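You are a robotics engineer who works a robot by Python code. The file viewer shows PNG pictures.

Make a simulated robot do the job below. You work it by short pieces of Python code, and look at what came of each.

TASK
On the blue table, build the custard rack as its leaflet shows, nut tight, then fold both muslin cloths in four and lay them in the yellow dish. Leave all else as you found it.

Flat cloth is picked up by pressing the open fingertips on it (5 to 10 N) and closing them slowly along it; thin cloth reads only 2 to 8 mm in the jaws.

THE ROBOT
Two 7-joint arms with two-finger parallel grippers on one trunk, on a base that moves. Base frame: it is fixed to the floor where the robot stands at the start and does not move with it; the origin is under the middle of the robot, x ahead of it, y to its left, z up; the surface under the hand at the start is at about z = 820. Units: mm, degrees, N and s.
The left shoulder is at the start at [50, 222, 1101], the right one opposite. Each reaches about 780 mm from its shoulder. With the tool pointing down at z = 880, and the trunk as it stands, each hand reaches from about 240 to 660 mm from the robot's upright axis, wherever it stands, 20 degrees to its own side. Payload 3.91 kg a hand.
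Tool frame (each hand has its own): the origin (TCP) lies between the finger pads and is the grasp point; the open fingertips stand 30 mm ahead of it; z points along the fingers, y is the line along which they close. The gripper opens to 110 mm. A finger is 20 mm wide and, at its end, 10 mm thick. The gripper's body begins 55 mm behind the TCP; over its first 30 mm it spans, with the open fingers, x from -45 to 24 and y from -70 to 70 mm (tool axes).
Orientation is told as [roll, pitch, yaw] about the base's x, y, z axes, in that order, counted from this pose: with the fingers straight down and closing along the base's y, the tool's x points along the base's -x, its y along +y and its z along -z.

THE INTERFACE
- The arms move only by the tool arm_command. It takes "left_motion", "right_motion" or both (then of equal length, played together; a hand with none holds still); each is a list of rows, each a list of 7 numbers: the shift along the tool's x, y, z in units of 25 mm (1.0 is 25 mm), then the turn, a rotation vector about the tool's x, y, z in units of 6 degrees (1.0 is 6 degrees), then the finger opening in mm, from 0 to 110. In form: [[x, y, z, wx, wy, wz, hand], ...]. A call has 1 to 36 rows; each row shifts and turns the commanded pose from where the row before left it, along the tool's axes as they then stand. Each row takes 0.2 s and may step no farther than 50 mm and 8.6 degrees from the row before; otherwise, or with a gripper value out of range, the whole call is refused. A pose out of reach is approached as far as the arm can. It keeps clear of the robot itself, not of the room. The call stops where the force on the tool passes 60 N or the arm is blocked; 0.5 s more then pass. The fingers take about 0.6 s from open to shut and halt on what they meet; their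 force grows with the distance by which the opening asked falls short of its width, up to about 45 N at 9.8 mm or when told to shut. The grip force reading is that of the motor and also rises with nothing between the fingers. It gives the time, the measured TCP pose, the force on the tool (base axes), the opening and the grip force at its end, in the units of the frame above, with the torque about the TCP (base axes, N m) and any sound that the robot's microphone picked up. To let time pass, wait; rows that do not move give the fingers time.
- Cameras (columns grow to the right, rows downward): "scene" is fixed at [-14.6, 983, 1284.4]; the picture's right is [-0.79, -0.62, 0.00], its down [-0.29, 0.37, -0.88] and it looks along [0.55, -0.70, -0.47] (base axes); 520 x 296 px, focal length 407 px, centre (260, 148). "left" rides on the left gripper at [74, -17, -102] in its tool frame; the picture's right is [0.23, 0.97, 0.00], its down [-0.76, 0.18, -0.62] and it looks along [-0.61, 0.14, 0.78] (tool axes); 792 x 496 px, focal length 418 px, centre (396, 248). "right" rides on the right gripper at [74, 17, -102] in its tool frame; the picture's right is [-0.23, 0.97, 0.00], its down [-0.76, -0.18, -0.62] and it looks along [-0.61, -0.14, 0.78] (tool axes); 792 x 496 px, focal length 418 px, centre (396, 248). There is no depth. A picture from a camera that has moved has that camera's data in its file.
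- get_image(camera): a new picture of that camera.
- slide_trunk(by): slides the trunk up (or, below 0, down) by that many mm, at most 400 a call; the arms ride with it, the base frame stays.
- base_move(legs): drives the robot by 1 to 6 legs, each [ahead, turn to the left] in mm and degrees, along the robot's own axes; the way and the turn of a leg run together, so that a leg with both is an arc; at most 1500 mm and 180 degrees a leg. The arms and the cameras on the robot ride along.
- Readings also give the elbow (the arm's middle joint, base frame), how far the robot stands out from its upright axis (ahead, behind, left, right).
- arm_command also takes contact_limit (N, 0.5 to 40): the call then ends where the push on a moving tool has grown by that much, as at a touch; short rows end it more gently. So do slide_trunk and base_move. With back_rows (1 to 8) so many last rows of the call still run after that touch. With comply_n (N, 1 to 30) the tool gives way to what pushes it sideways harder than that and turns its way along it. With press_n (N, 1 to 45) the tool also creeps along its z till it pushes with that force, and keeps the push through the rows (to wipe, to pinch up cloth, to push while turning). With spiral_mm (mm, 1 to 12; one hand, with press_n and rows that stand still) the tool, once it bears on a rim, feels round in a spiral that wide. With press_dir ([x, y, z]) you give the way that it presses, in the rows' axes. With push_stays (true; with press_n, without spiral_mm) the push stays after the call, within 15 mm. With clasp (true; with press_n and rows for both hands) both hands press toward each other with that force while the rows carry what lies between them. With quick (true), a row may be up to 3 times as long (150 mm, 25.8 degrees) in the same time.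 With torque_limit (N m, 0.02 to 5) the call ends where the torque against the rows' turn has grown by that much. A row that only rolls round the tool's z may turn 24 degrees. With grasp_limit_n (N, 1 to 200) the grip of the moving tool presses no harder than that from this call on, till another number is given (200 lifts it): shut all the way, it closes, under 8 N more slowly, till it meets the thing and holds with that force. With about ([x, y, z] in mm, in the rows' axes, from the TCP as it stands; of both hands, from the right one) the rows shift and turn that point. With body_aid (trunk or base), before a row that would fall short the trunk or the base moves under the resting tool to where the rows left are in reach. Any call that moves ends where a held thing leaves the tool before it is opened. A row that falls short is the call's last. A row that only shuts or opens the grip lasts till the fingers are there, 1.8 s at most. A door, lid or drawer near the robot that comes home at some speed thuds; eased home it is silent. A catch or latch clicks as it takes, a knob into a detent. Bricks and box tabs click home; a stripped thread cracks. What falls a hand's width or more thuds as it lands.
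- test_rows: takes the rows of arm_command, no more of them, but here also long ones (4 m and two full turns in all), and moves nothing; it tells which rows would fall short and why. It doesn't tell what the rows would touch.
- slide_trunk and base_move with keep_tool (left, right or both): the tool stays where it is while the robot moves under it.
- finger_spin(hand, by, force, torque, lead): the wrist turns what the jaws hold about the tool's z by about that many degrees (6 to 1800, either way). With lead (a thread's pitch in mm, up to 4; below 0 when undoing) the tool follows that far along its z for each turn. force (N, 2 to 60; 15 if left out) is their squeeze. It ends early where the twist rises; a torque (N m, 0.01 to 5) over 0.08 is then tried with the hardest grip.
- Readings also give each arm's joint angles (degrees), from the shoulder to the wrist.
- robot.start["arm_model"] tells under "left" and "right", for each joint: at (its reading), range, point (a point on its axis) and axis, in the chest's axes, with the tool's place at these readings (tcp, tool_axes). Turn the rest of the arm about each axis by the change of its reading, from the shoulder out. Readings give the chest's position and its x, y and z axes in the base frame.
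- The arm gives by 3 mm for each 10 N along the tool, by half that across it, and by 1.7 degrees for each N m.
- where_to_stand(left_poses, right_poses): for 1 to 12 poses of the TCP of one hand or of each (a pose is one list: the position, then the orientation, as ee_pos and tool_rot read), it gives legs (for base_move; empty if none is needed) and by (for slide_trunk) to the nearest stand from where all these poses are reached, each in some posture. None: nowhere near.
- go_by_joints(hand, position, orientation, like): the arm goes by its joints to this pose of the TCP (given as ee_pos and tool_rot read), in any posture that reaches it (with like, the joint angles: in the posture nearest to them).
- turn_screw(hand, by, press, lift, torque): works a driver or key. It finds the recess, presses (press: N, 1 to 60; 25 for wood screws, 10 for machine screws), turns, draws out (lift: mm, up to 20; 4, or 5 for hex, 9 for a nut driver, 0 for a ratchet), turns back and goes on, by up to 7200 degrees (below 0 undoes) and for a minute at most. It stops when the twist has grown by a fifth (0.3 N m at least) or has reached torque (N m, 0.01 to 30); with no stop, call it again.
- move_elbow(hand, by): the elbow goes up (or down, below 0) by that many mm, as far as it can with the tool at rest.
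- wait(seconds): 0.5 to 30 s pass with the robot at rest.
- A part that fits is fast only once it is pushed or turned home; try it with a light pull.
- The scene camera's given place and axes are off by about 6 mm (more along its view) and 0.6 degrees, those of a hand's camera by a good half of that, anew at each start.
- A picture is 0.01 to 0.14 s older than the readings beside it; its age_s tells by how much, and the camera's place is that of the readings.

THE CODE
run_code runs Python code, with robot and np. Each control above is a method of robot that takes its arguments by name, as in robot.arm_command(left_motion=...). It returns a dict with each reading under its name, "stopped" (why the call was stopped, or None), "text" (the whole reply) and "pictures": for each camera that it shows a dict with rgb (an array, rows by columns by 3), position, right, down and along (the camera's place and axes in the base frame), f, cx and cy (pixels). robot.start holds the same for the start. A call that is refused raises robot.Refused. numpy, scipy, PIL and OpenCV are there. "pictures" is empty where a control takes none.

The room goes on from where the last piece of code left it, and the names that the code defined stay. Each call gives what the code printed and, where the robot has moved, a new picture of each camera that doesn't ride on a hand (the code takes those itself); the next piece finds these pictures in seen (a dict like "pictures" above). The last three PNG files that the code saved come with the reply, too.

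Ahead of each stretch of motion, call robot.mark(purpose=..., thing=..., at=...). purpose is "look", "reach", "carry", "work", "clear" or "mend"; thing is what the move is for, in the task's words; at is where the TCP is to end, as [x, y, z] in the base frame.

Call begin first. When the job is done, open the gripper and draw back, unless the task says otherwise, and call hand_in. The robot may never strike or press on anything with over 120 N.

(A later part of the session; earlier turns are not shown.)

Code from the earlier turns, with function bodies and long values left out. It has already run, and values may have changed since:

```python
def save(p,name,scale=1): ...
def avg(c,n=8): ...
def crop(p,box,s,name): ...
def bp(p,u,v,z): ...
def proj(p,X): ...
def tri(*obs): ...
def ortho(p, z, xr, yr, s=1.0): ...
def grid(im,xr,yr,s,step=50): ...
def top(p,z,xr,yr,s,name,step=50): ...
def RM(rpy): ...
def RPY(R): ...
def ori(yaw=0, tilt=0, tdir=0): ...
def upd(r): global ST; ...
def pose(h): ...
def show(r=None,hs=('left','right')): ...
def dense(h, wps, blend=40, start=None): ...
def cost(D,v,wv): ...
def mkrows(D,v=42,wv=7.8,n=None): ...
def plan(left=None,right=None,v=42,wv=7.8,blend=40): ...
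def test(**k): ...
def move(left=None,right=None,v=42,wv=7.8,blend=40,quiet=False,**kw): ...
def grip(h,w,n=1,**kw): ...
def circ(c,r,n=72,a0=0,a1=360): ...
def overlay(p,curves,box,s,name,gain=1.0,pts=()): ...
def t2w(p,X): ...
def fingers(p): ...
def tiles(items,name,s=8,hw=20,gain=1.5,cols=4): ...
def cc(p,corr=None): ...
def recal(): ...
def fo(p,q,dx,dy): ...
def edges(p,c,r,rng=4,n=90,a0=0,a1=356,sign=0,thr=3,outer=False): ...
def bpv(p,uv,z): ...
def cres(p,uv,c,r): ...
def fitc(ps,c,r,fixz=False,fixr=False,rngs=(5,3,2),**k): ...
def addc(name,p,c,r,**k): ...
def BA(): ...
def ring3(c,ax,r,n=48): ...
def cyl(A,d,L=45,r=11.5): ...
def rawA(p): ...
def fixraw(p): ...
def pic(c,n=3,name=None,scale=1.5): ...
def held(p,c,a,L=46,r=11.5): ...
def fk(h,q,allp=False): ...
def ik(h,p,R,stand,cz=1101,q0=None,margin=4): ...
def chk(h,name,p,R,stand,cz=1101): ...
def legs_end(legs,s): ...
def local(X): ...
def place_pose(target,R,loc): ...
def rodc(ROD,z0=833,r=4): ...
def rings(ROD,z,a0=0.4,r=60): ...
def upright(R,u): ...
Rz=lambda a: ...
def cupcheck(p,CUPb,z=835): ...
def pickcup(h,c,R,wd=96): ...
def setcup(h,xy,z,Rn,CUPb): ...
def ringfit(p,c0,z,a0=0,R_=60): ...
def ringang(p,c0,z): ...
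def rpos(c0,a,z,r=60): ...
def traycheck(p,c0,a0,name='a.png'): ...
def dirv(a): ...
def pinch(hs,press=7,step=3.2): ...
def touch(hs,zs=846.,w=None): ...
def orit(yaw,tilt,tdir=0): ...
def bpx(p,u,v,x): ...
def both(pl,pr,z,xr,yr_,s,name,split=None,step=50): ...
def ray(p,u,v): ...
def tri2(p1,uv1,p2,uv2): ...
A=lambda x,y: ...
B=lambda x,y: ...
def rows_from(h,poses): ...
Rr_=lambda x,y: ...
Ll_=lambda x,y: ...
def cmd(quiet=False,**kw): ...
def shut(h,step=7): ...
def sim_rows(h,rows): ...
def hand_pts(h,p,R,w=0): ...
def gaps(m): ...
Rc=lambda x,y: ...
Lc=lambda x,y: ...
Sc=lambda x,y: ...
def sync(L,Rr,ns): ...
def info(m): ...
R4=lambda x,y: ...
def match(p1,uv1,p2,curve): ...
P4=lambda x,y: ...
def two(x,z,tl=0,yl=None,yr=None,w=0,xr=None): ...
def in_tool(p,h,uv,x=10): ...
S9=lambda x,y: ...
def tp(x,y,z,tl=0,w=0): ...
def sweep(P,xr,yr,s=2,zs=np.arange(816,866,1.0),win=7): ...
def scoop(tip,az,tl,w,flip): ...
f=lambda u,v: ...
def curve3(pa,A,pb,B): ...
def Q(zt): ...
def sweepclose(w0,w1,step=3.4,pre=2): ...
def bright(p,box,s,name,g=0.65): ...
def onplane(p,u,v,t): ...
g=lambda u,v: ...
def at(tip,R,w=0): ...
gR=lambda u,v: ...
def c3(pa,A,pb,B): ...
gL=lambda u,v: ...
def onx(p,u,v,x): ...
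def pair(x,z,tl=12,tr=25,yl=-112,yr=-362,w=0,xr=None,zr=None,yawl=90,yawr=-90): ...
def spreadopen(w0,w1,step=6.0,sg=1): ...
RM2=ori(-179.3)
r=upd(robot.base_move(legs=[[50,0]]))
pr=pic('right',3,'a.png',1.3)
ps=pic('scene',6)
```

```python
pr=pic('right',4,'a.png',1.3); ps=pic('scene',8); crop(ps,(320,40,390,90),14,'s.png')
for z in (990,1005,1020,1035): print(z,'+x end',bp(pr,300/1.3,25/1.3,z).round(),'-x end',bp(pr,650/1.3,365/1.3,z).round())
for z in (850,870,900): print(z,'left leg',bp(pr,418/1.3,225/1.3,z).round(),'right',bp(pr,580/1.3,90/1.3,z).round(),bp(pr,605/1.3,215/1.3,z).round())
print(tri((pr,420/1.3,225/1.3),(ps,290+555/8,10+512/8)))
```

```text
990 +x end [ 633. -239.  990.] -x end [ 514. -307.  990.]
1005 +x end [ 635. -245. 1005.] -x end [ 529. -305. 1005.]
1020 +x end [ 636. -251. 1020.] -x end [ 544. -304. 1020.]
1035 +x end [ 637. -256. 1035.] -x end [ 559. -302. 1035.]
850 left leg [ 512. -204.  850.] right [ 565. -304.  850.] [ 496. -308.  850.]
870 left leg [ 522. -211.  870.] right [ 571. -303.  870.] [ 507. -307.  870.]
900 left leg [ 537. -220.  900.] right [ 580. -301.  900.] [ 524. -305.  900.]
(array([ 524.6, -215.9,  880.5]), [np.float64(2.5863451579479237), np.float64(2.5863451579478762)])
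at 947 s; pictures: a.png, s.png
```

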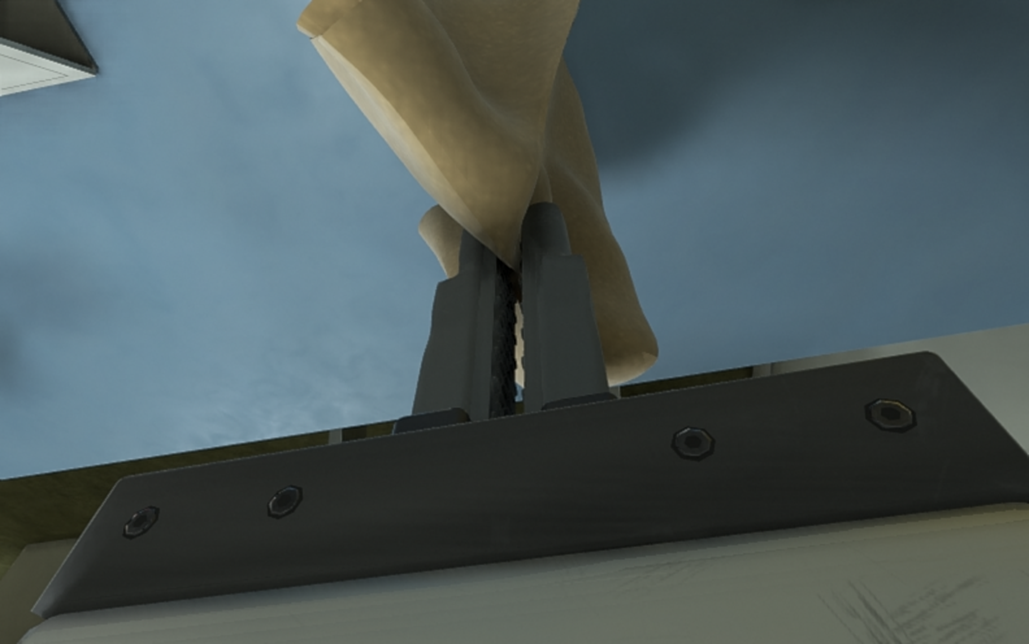

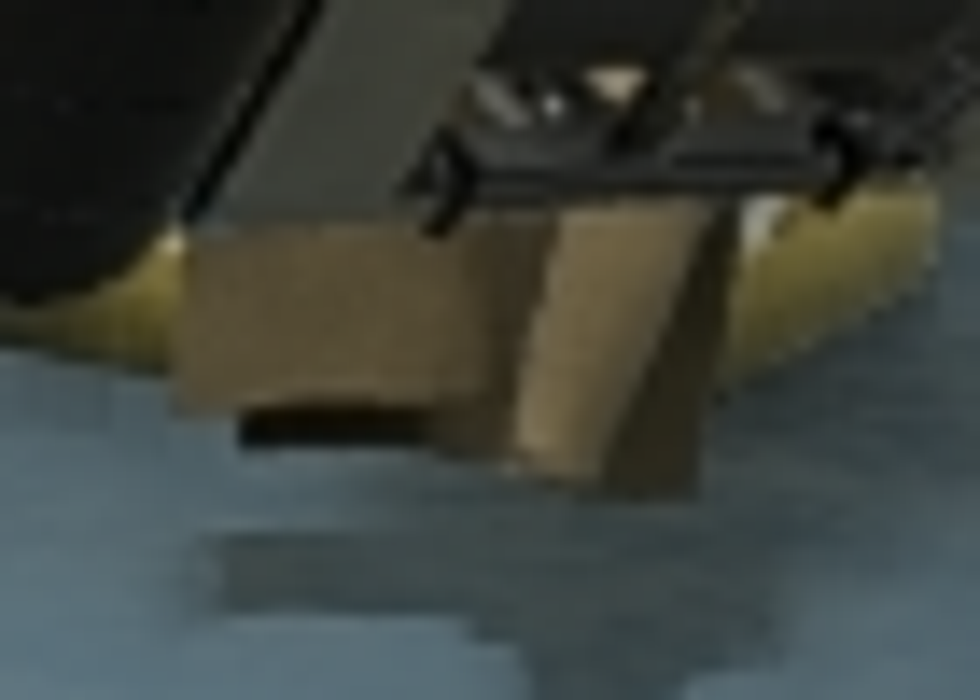

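```python
robot.mark(purpose='carry',thing='tan muslin cloth',at=[704,-583,880])
m=plan(None,[([660,-310,1020],ori(-181),0),([704,-385,1003],ori(-183),0)],v=20); ok,gp=info(m)
if ok: cmd(**m)
pr=pic('right',4,'a.png',1.3); ps=pic('scene',6); crop(ps,(290,10,420,120),8,'s.png')
```

```text
gap 225.0 step [(19, np.float64(0.4))]
every row is in reach
t 950.0 stopped None base [182.8, -141.5, -10.5] chest [183.0, -141.3, 1103.4]
  right [704.2, -385.0, 1003.1] [0.0, -0.3, 177.3] F [-0.3, 2.0, -0.7] T [-0.36, -0.09, 0.1] w 4.6 g 7.2 q [99.8, 22.3, -89.6, 62.7, -83.7, 98.1, 33.2] el [449.0, -512.0, 1152.0]
  > right joints allow a turn about the tool's z of: [140.0, -200.0]
  > stops so far: 1
at 951 s; pictures: scene, a.png, s.png
```

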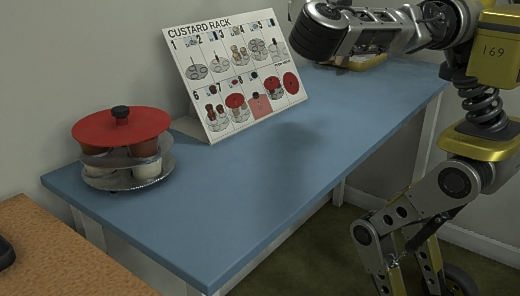

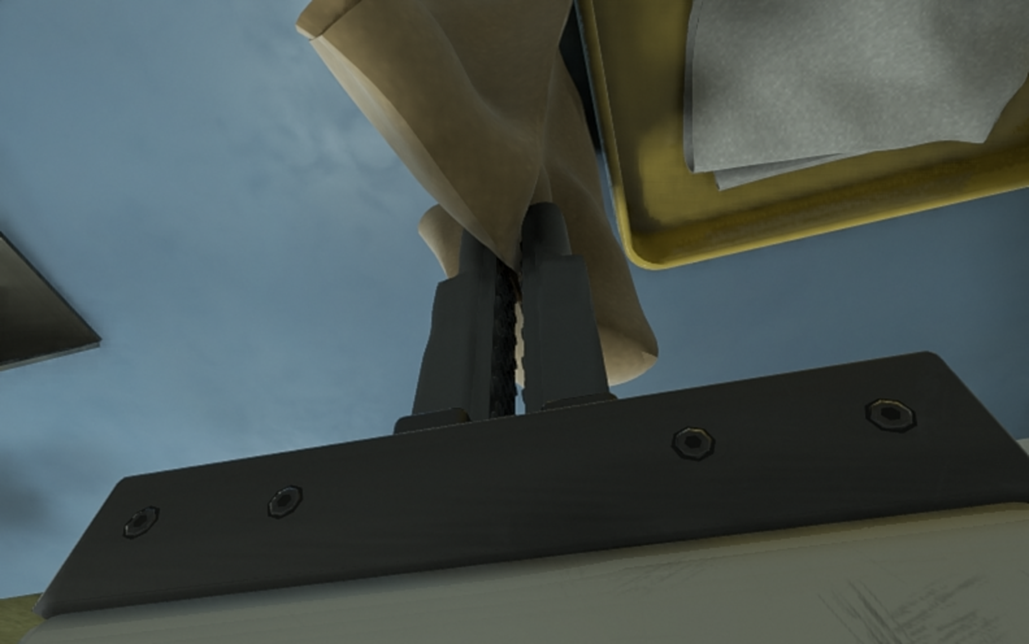

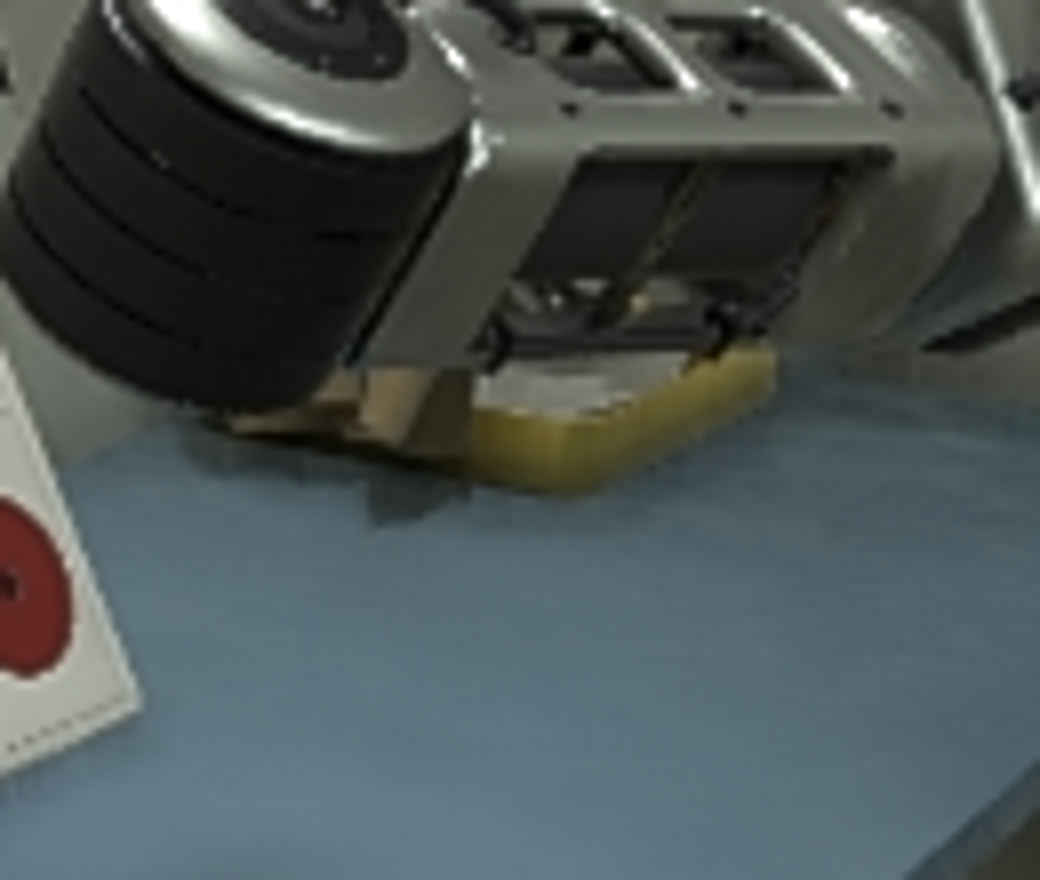

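```python
X=699
def tq(y,z,tl=0,w=0,x=None,yaw=-182):
    return at([X if x is None else x,y,z],ori(yaw,abs(tl),90 if tl>0 else -90),w)
m=sync(None,[tq(-430,955),tq(-485,937,4),tq(-532,920,8)],[4,4,4]); ok,gp=info(m)
if ok: cmd(**m)
pr=pic('right',4,'a.png',1.3); ps=pic('scene',6); crop(ps,(290,10,420,120),8,'s.png')
```

```text
gap 366.0 step [(15, np.float64(1.0))]
every row is in reach
t 953.8 stopped None base [182.8, -141.5, -10.5] chest [183.0, -141.3, 1103.4]
  right [698.2, -536.1, 949.0] [-8.0, 0.0, 177.9] F [1.2, 1.7, -0.1] T [-0.27, 0.49, 0.16] w 4.6 g 6.8 q [92.7, 36.6, -87.8, 52.9, -82.6, 93.1, 8.6] el [410.0, -573.0, 1116.0]
  > right joints allow a turn about the tool's z of: [160.0, -180.0]
  > stops so far: 1
at 955 s; pictures: scene, a.png, s.png
```

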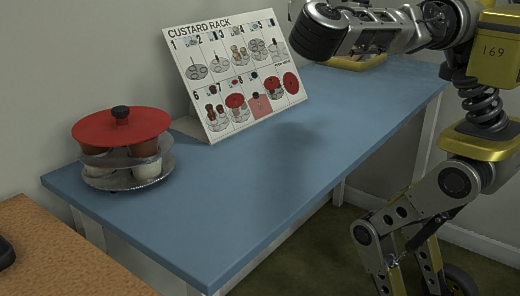

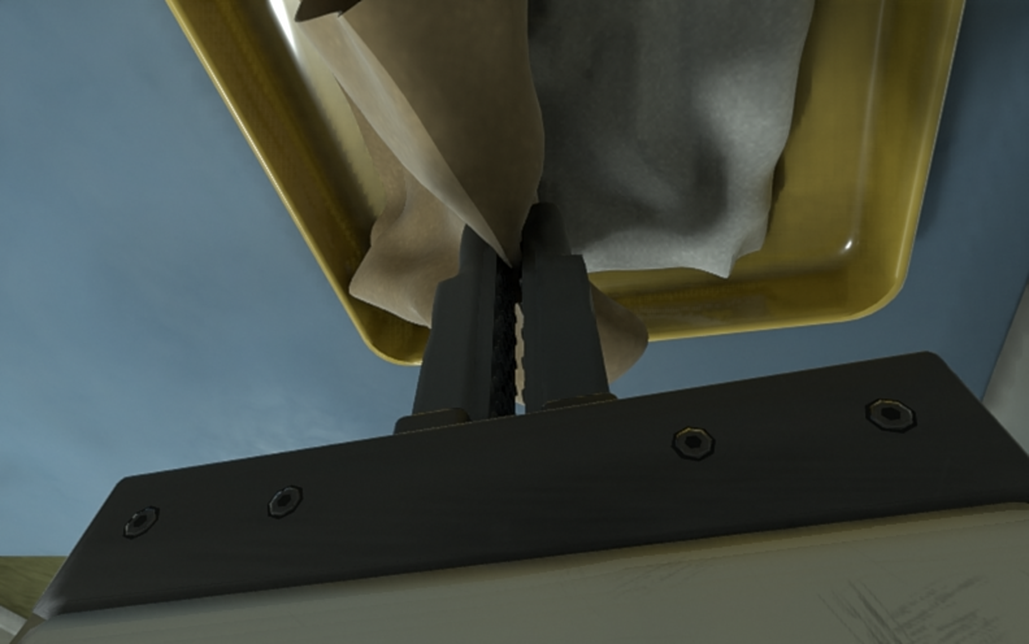

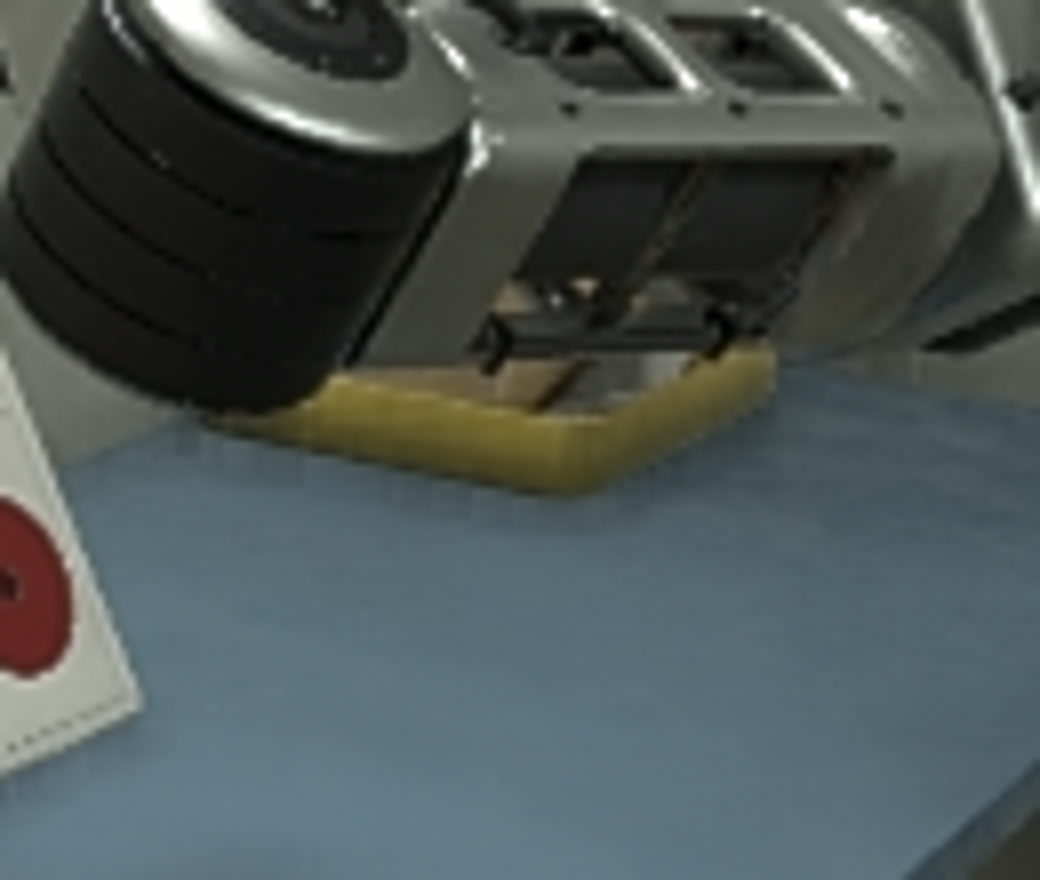

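```python
print([bp(pr,u/1.3,v/1.3,838).round() for u,v in [(350,290),(375,230),(345,90),(430,325)]],'white',[bp(pr,u/1.3,v/1.3,832).round() for u,v in [(727,277),(765,248),(810,10)]])
m=sync(None,[tq(-561,892,12),tq(-578,870,14),tq(-588,855,15)],[3,3,3]); ok,gp=info(m)
if ok: cmd(**m)
pr=pic('right',4,'a.png',1.3); ps=pic('scene',6); crop(ps,(290,10,420,120),8,'s.png')
```

```text
[array([ 640., -415.,  838.]), array([ 671., -444.,  838.]), array([ 731., -459.,  838.]), array([ 612., -449.,  838.])] white [array([ 613., -597.,  832.]), array([ 626., -613.,  832.]), array([ 717., -626.,  832.])]
gap 531.0 step [(14, np.float64(1.3))]
every row is in reach
t 956.9 stopped None base [182.8, -141.5, -10.5] chest [183.0, -141.4, 1103.4]
  right [698.8, -595.1, 885.2] [-14.8, -0.7, 178.0] F [-0.6, 1.7, 1.2] T [-0.28, 0.07, 0.26] w 4.6 g 7.6 q [85.3, 31.7, -85.8, 27.9, -79.1, 91.2, -12.3] el [426.0, -553.0, 1083.0]
  > right joints allow a turn about the tool's z of: [180.0, -160.0]
  > stops so far: 1
at 957 s; pictures: scene, a.png, s.png
```

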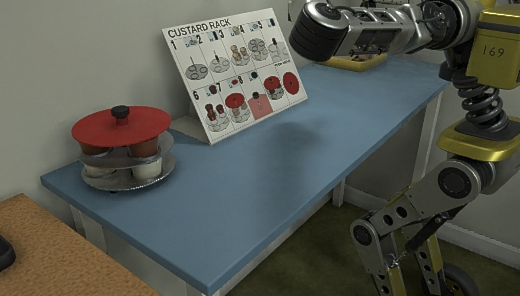

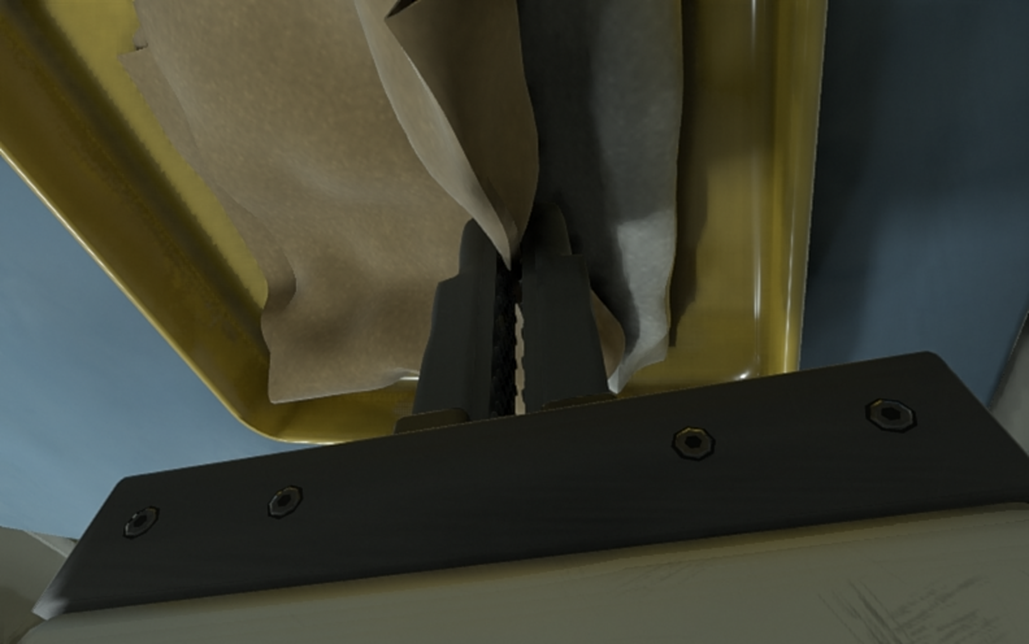

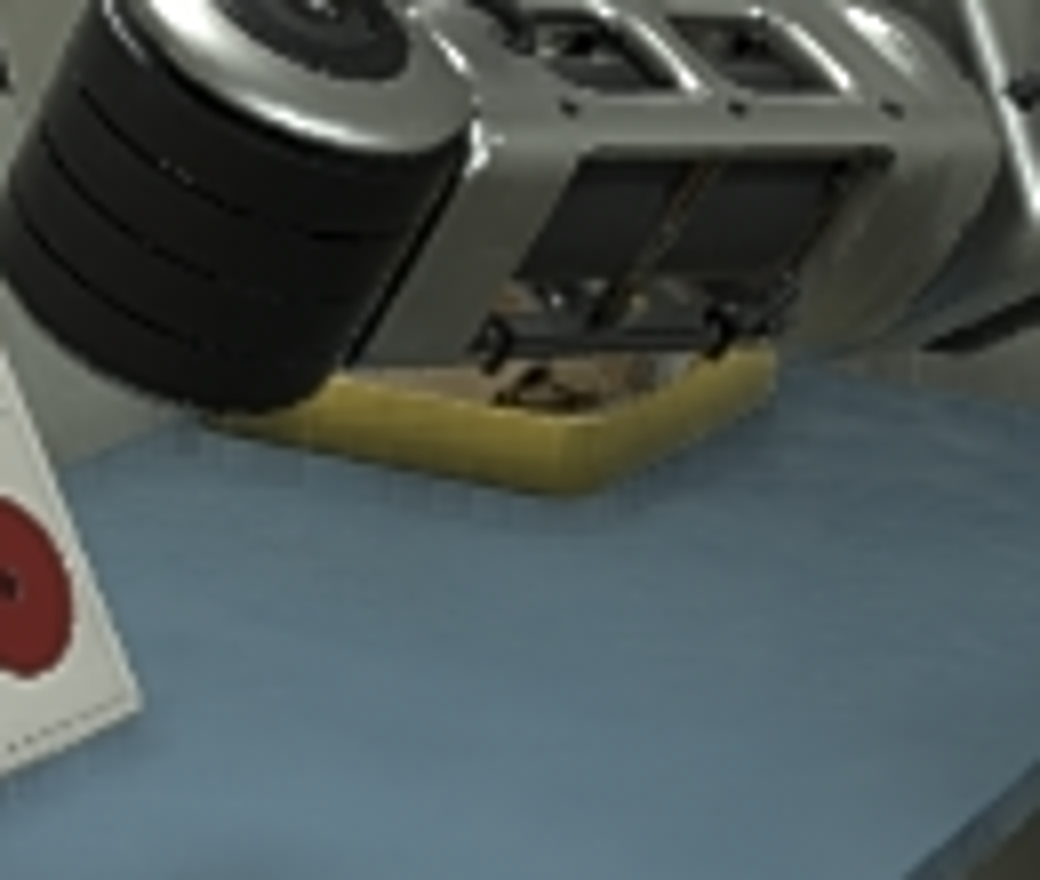

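```python
m=sync(None,[tq(-591,848,15)],[2]); cmd(**m,quiet=True)
robot.mark(purpose='clear',thing='tan muslin cloth',at=[699,-626,888])
cmd(right_motion=[[0,0,0,0,0,0,w] for w in (12.,20.,26.)])
pr=pic('right',4,'a.png',1.3)
m=sync(None,[tq(-604,850,13,30),tq(-622,855,8,26)],[3,3]); ok,gp=info(m)
if ok: cmd(**m,contact_limit=6)
pr=pic('right',4,'b.png',1.3)
```

```text
t 958.9 stopped None base [182.8, -141.5, -10.5] chest [183.0, -141.3, 1103.4]
  right [699.5, -599.2, 876.5] [-15.1, -0.4, 178.0] F [0.4, 1.1, 0.5] T [-0.15, 0.16, 0.11] w 25.4 g 0.1 q [84.5, 30.6, -85.6, 24.7, -78.9, 90.5, -14.6] el [429.0, -549.0, 1079.0]
  > right joints allow a turn about the tool's z of: [180.0, -150.0]
  > stops so far: 1
gap 607.0 step [(5, np.float64(1.7))]
every row is in reach
t 960.8 stopped None base [182.8, -141.5, -10.5] chest [183.0, -141.4, 1103.4]
  right [698.8, -626.8, 885.2] [-8.4, -0.1, 177.9] F [-0.3, 1.8, -1.1] T [-0.4, 0.07, 0.0] w 25.4 g 0.0 q [86.5, 30.4, -88.4, 23.1, -83.0, 89.5, -15.8] el [430.0, -548.0, 1088.0]
  > right joints allow a turn about the tool's z of: [180.0, -150.0]
  > stops so far: 1
at 961 s; pictures: scene, a.png, b.png
```

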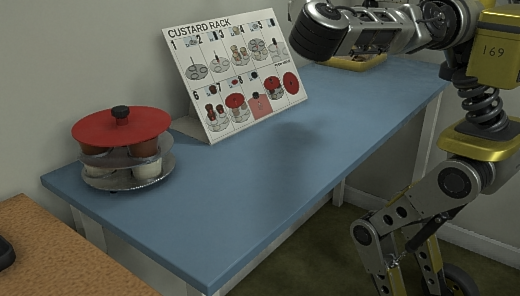

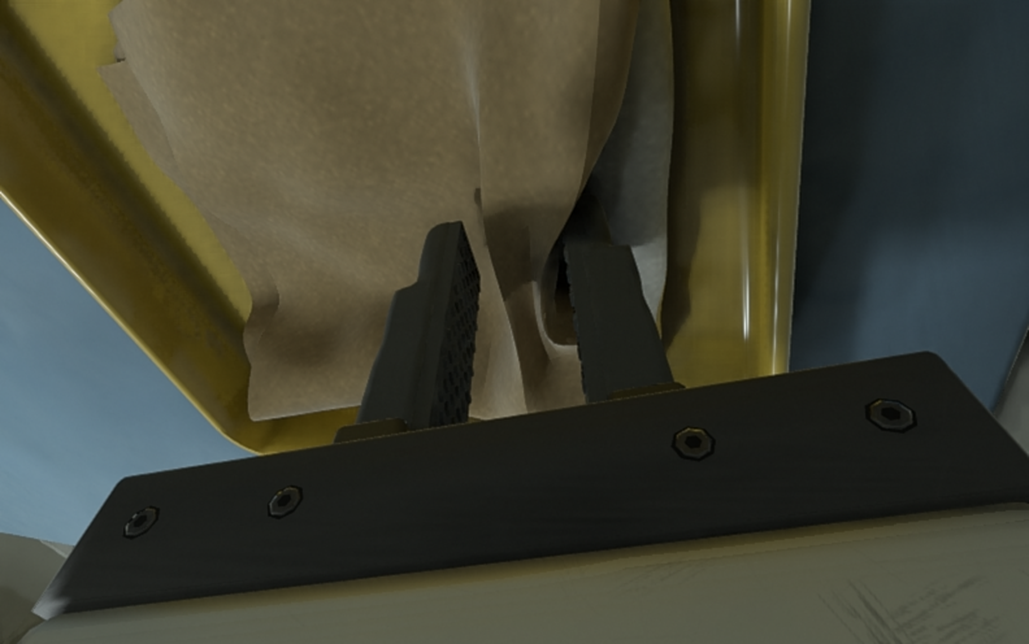

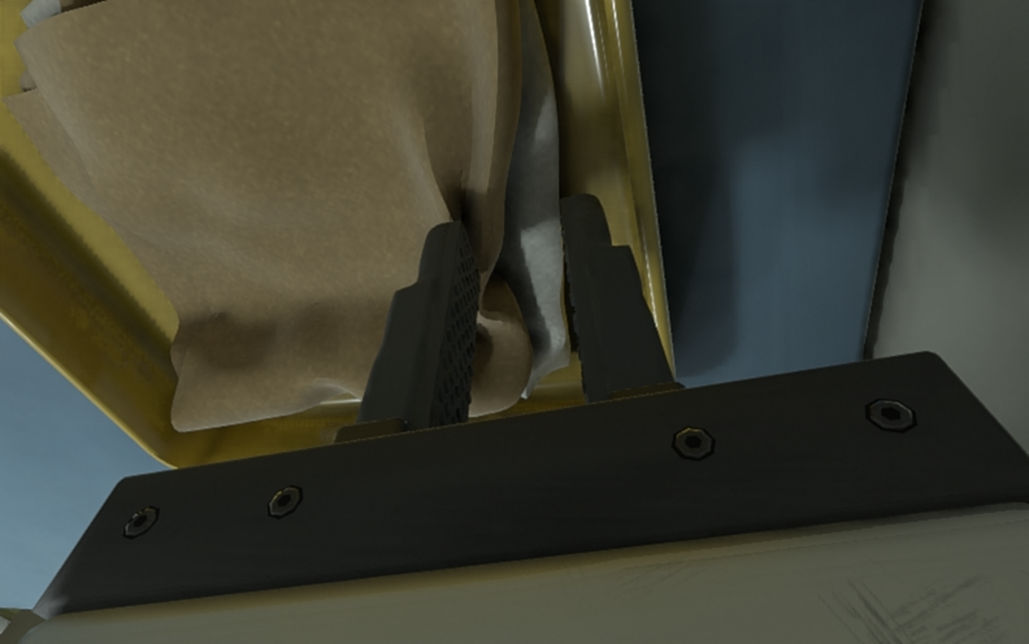

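```python
robot.mark(purpose='clear',thing='tan muslin cloth',at=[685,-455,1065])
m=plan(None,[tq(-612,900,4,34,x=696),at([690,-540,975],ori(-150),70),at([685,-455,1035],ori(-92),110)],v=36); ok,gp=info(m)
if ok: cmd(**m)
pr=pic('right',8,'r.png',1.3); top(pr,845,(570,830),(-690,-400),4,'a.png',step=20); ps=pic('scene',6); crop(ps,(290,10,420,120),8,'s.png')
```

```text
gap 405.0 step [(31, np.float64(7.3))]
every row is in reach
t 964.1 stopped None base [182.8, -141.5, -10.5] chest [183.0, -141.3, 1103.9]
  right [684.8, -452.9, 1063.9] [0.2, -0.4, -91.9] F [0.4, 0.2, -0.8] T [-0.16, -0.11, 0.05] w 108.5 g 0.1 q [105.4, 29.9, -87.4, 62.7, -83.1, 105.2, -64.6] el [422.0, -545.0, 1176.0]
  > right joints allow a turn about the tool's z of: [240.0, -100.0]
  > stops so far: 1
at 964 s; pictures: scene, r.png, a.png, s.png
```

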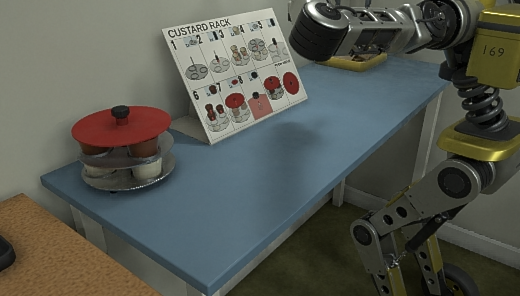

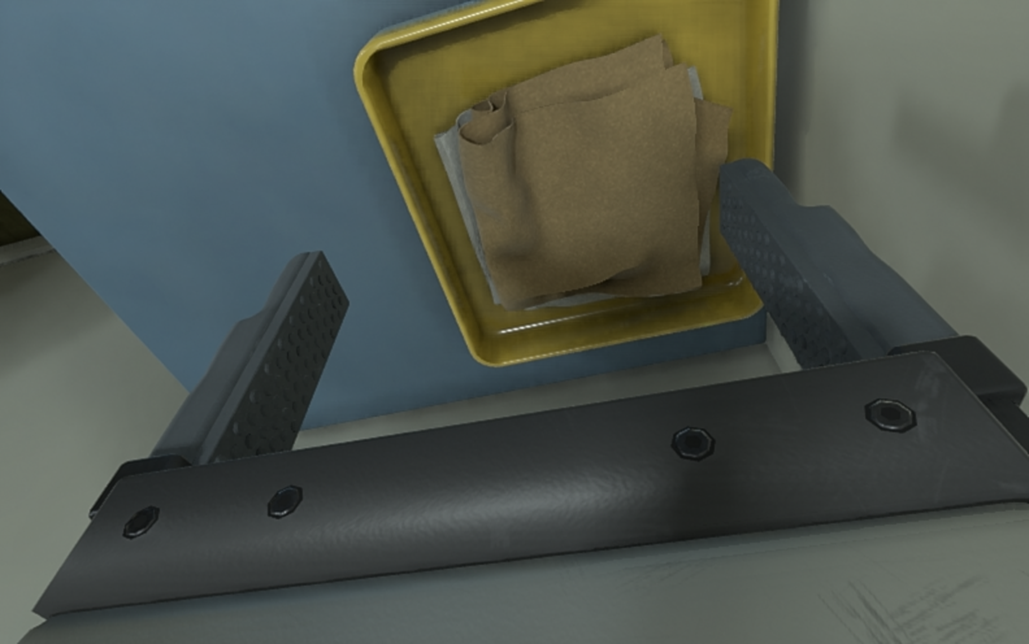

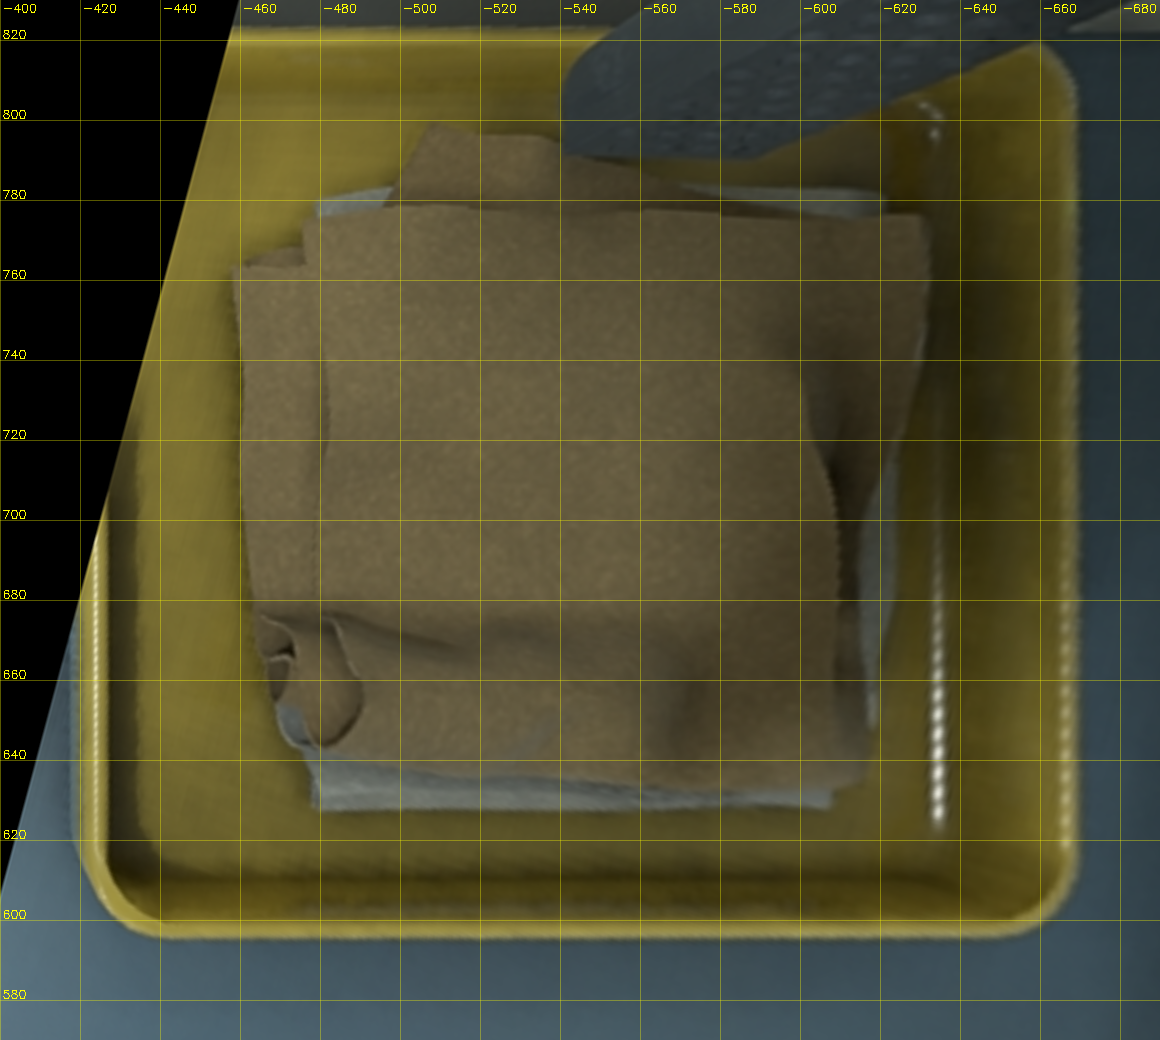

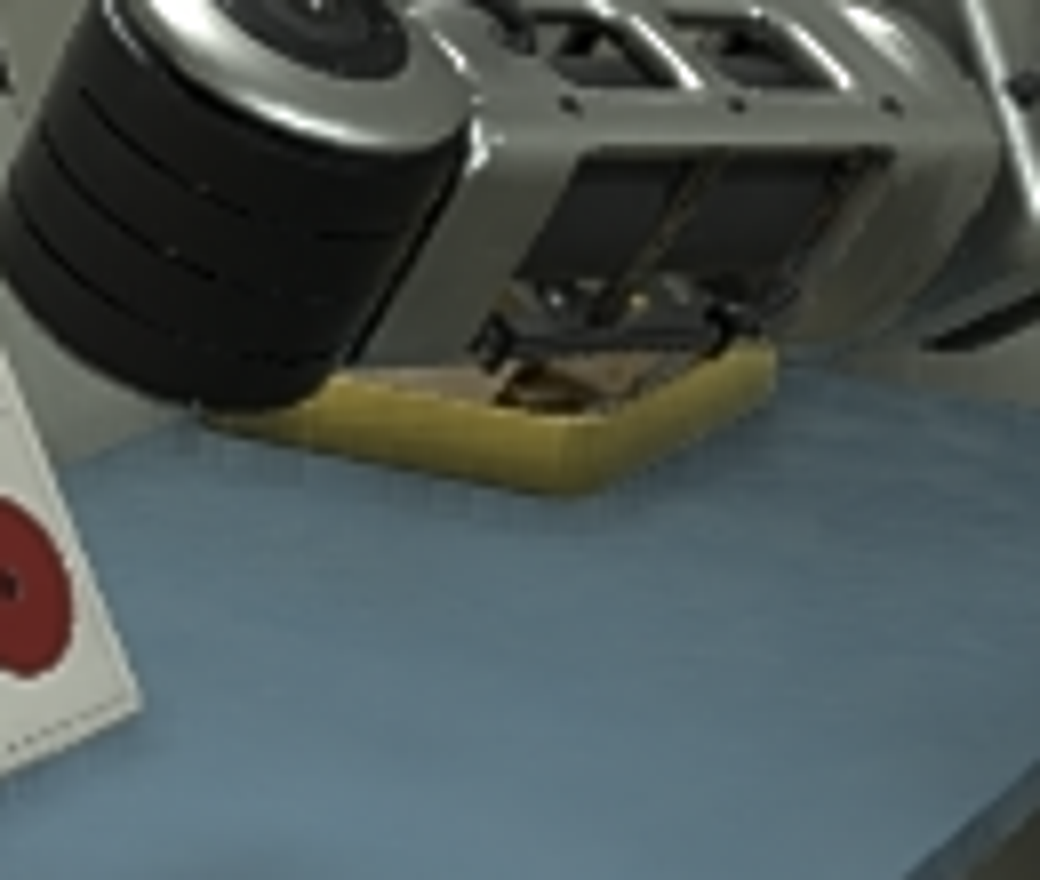

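```python
prD=pr
robot.mark(purpose='clear',thing='tan muslin cloth',at=[600,-440,1050])
m=plan(None,[at([600,-440,1020],ori(-80),110)],v=36); ok,gp=info(m)
if ok: cmd(**m)
pr=pic('right',10,'r.png',1.3)
xr,yr=(620,800),(-640,-450)
Z,C=sweep((pr,prD),xr,yr,zs=np.arange(820,890,1.0),win=6)
print('y  ',np.arange(yr[1],yr[0],-15))
for i in range(0,Z.shape[0],20):
    print(xr[1]-i//2,' '.join('%3d(%d)'%(Z[i,j],C[i,j]*10) if C[i,j]>0.5 else '  -   ' for j in range(0,Z.shape[1],30)))
bright(prD,(320,10,590,260),4,'b.png',0.75)
```

```text
gap 366.0 step [(32, np.float64(4.4))]
every row is in reach
t 965.2 stopped None base [182.8, -141.5, -10.5] chest [183.0, -141.4, 1103.9]
  right [599.6, -440.3, 1050.2] [-0.2, 0.3, -80.1] F [0.4, 1.7, 0.5] T [-0.3, 0.21, 0.18] w 108.5 g 0.1 q [104.1, 44.5, -84.2, 91.8, -78.8, 105.2, -61.0] el [372.0, -600.0, 1161.0]
  > right joints allow a turn about the tool's z of: [240.0, -110.0]
  > stops so far: 1
y   [-450 -465 -480 -495 -510 -525 -540 -555 -570 -585 -600 -615 -630]
800 833(7) 849(6) 879(8) 850(5) 824(6) 825(8) 871(5)   -      -      -      -    850(6) 868(6)
790 825(6)   -      -    824(9)   -      -      -      -      -      -      -      -      -   
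780 881(5) 828(6) 828(8) 826(6) 836(9) 835(7)   -      -      -      -      -      -      -   
770   -    828(6) 828(8) 835(8) 837(8)   -      -      -      -    860(5)   -      -    843(7)
760 833(6) 829(9) 831(8) 837(8)   -      -      -      -      -      -      -    834(7) 841(6)
750 837(7) 830(9) 834(8) 839(6)   -      -      -      -      -      -    834(6) 834(7) 844(6)
740 840(7) 831(9) 836(9)   -      -      -      -      -      -    834(8) 840(6)   -      -   
730 845(7) 821(9) 835(9) 820(5)   -      -      -      -    837(8) 835(8) 844(7) 858(6) 842(8)
720 843(7) 824(9) 832(9)   -      -      -      -    838(8) 837(8) 836(8) 847(8) 861(6) 835(6)
710 842(6) 825(9) 830(9) 835(8) 835(8) 836(8) 835(8) 836(8) 836(9) 837(8) 850(9) 848(8) 836(8)
700 820(7) 828(9) 830(7) 831(8) 834(8) 834(8) 834(8) 835(8) 836(8) 840(7) 852(8) 847(8) 834(8)
690   -    827(9) 831(8) 831(9) 831(9) 833(8) 833(8) 836(8) 838(8) 842(7) 853(8) 848(8) 837(7)
680   -    823(9)   -      -    832(5) 833(5) 835(6) 837(6) 839(6) 847(5) 858(7) 849(8) 837(7)
670 833(6) 830(7)   -    852(5) 859(6) 849(7)   -      -      -    853(6) 874(7) 846(9) 836(7)
660   -    867(5) 868(5)   -    864(6) 860(6)   -      -    848(8) 865(6) 857(6) 846(7) 835(7)
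650 827(6) 831(5) 875(7) 869(6) 865(7) 861(6) 856(6) 857(6) 848(7) 866(6)   -    846(7) 836(5)
640   -      -      -    840(5)   -      -    847(6) 868(6) 866(6)   -    861(5)   -      -   
630 879(6)   -    822(7) 869(5) 832(5) 833(5) 870(7) 868(8) 866(6) 832(6) 843(8)   -      -
at 965 s; pictures: scene, r.png, b.png
```

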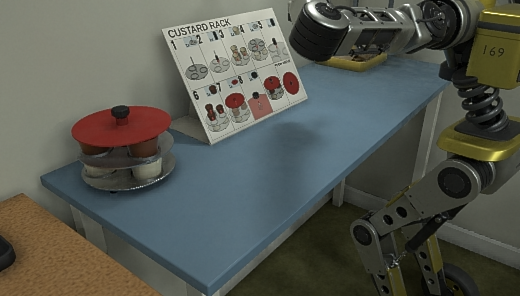

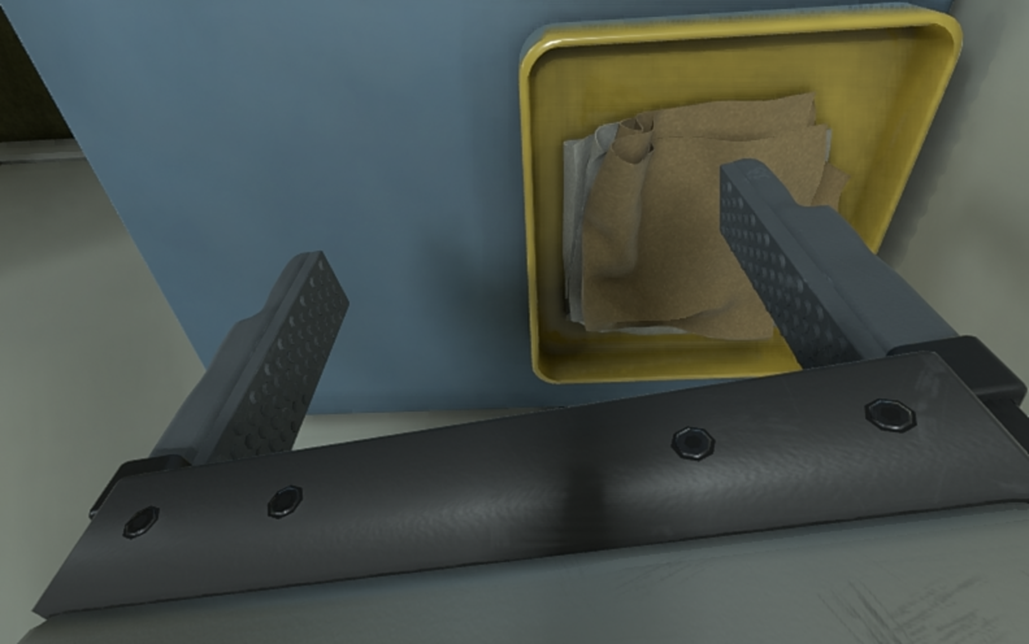

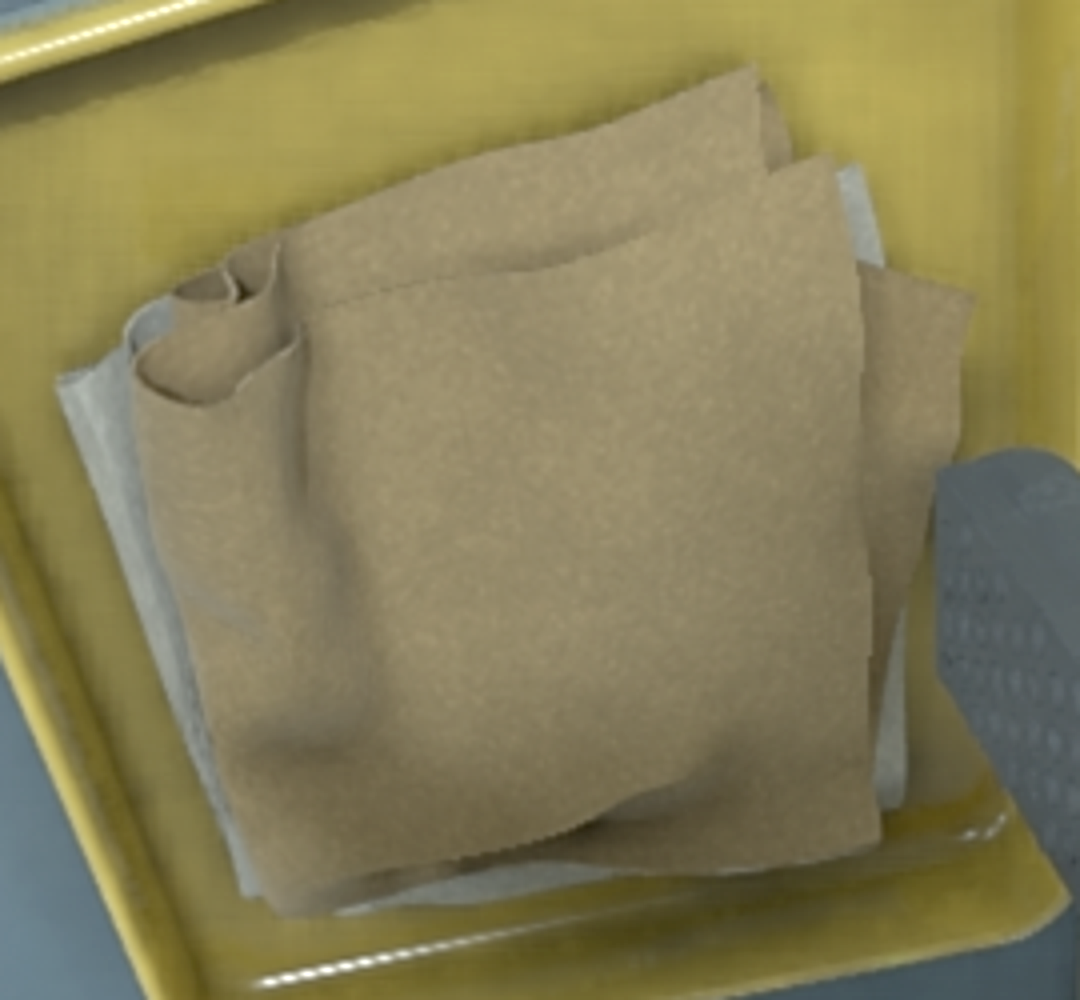

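```python
robot.mark(purpose='work',thing='tan muslin cloth',at=[651,-538,868])
RZ=ori(0)
m=plan(None,[at([645,-530,930],ori(-12),80),at([651,-538,882],RZ,76)],v=36); ok,gp=info(m)
if ok:
    cmd(**m)
    r=move(right=[at([651,-538,834],RZ,76)],v=5,contact_limit=5)
    pr=pic('right',3,'a.png',1.3)
```

```text
gap 371.0 step [(23, np.float64(7.5))]
every row is in reach
t 968.2 stopped None base [182.8, -141.5, -10.5] chest [183.0, -141.3, 1103.1]
  right [651.9, -538.8, 911.5] [-0.1, 0.2, 0.2] F [0.3, 0.7, 0.6] T [-0.06, 0.18, 0.19] w 75.6 g 0.1 q [89.2, 46.3, -89.0, 74.4, -90.7, 90.5, -162.5] el [372.0, -607.0, 1100.0]
  > right joints allow a turn about the tool's z of: [330.0, -10.0]
  > stops so far: 1
t 970.9 stopped None base [182.8, -141.5, -10.5] chest [183.0, -141.3, 1103.1]
  right [650.9, -537.2, 864.7] [-0.1, 0.2, 0.1] F [-1.1, 1.8, 2.4] T [-0.27, -0.03, 0.31] w 75.6 g 0.1 q [84.3, 46.0, -90.1, 74.0, -92.7, 85.1, -162.3] el [372.0, -606.0, 1081.0]
  > right joints allow a turn about the tool's z of: [330.0, -10.0]
  > stops so far: 1
at 971 s; pictures: scene, a.png
```

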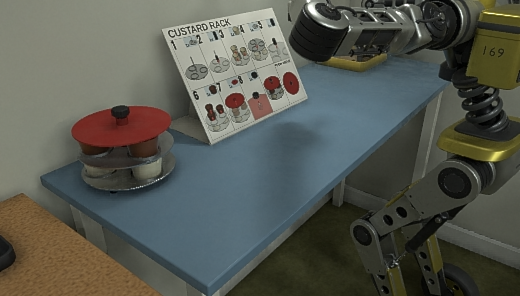

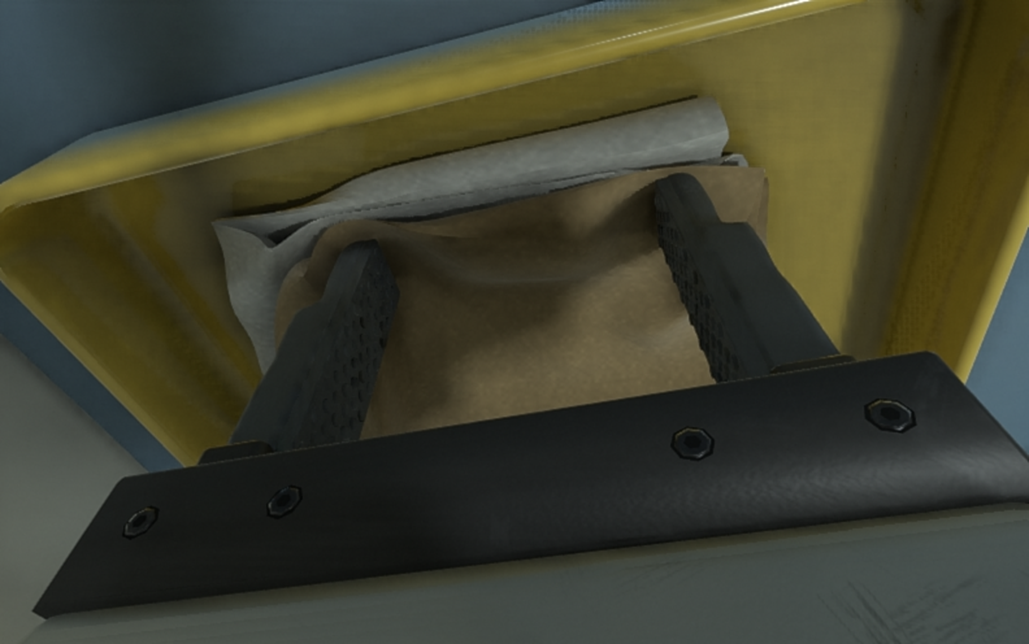

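```python
robot.mark(purpose='clear',thing='tan muslin cloth',at=[600,-440,1050])
move(right=[at([651,-538,885],RZ,76)],v=16,quiet=True)
m=plan(None,[at([648,-525,930],ori(-15),90),at([655,-460,1020],ori(-85),110)],v=36); ok,gp=info(m)
if ok: cmd(**m)
prE=pic('right',10,'r.png',1.3); top(prE,840,(570,830),(-690,-400),4,'a.png',step=20); ps=pic('scene',6); crop(ps,(290,10,420,120),8,'s.png')
```

```text
gap 397.0 step [(22, np.float64(7.3))]
every row is in reach
t 975.4 stopped None base [182.8, -141.5, -10.5] chest [183.0, -141.4, 1105.1]
  right [655.4, -459.3, 1049.7] [0.2, -0.2, -85.3] F [-1.2, 0.9, -0.9] T [-0.19, -0.17, 0.04] w 107.7 g 0.1 q [102.8, 37.1, -84.7, 74.6, -83.6, 105.1, -66.3] el [401.0, -574.0, 1162.0]
  > right joints allow a turn about the tool's z of: [240.0, -100.0]
  > stops so far: 1
at 975 s; pictures: scene, r.png, a.png, s.png
```

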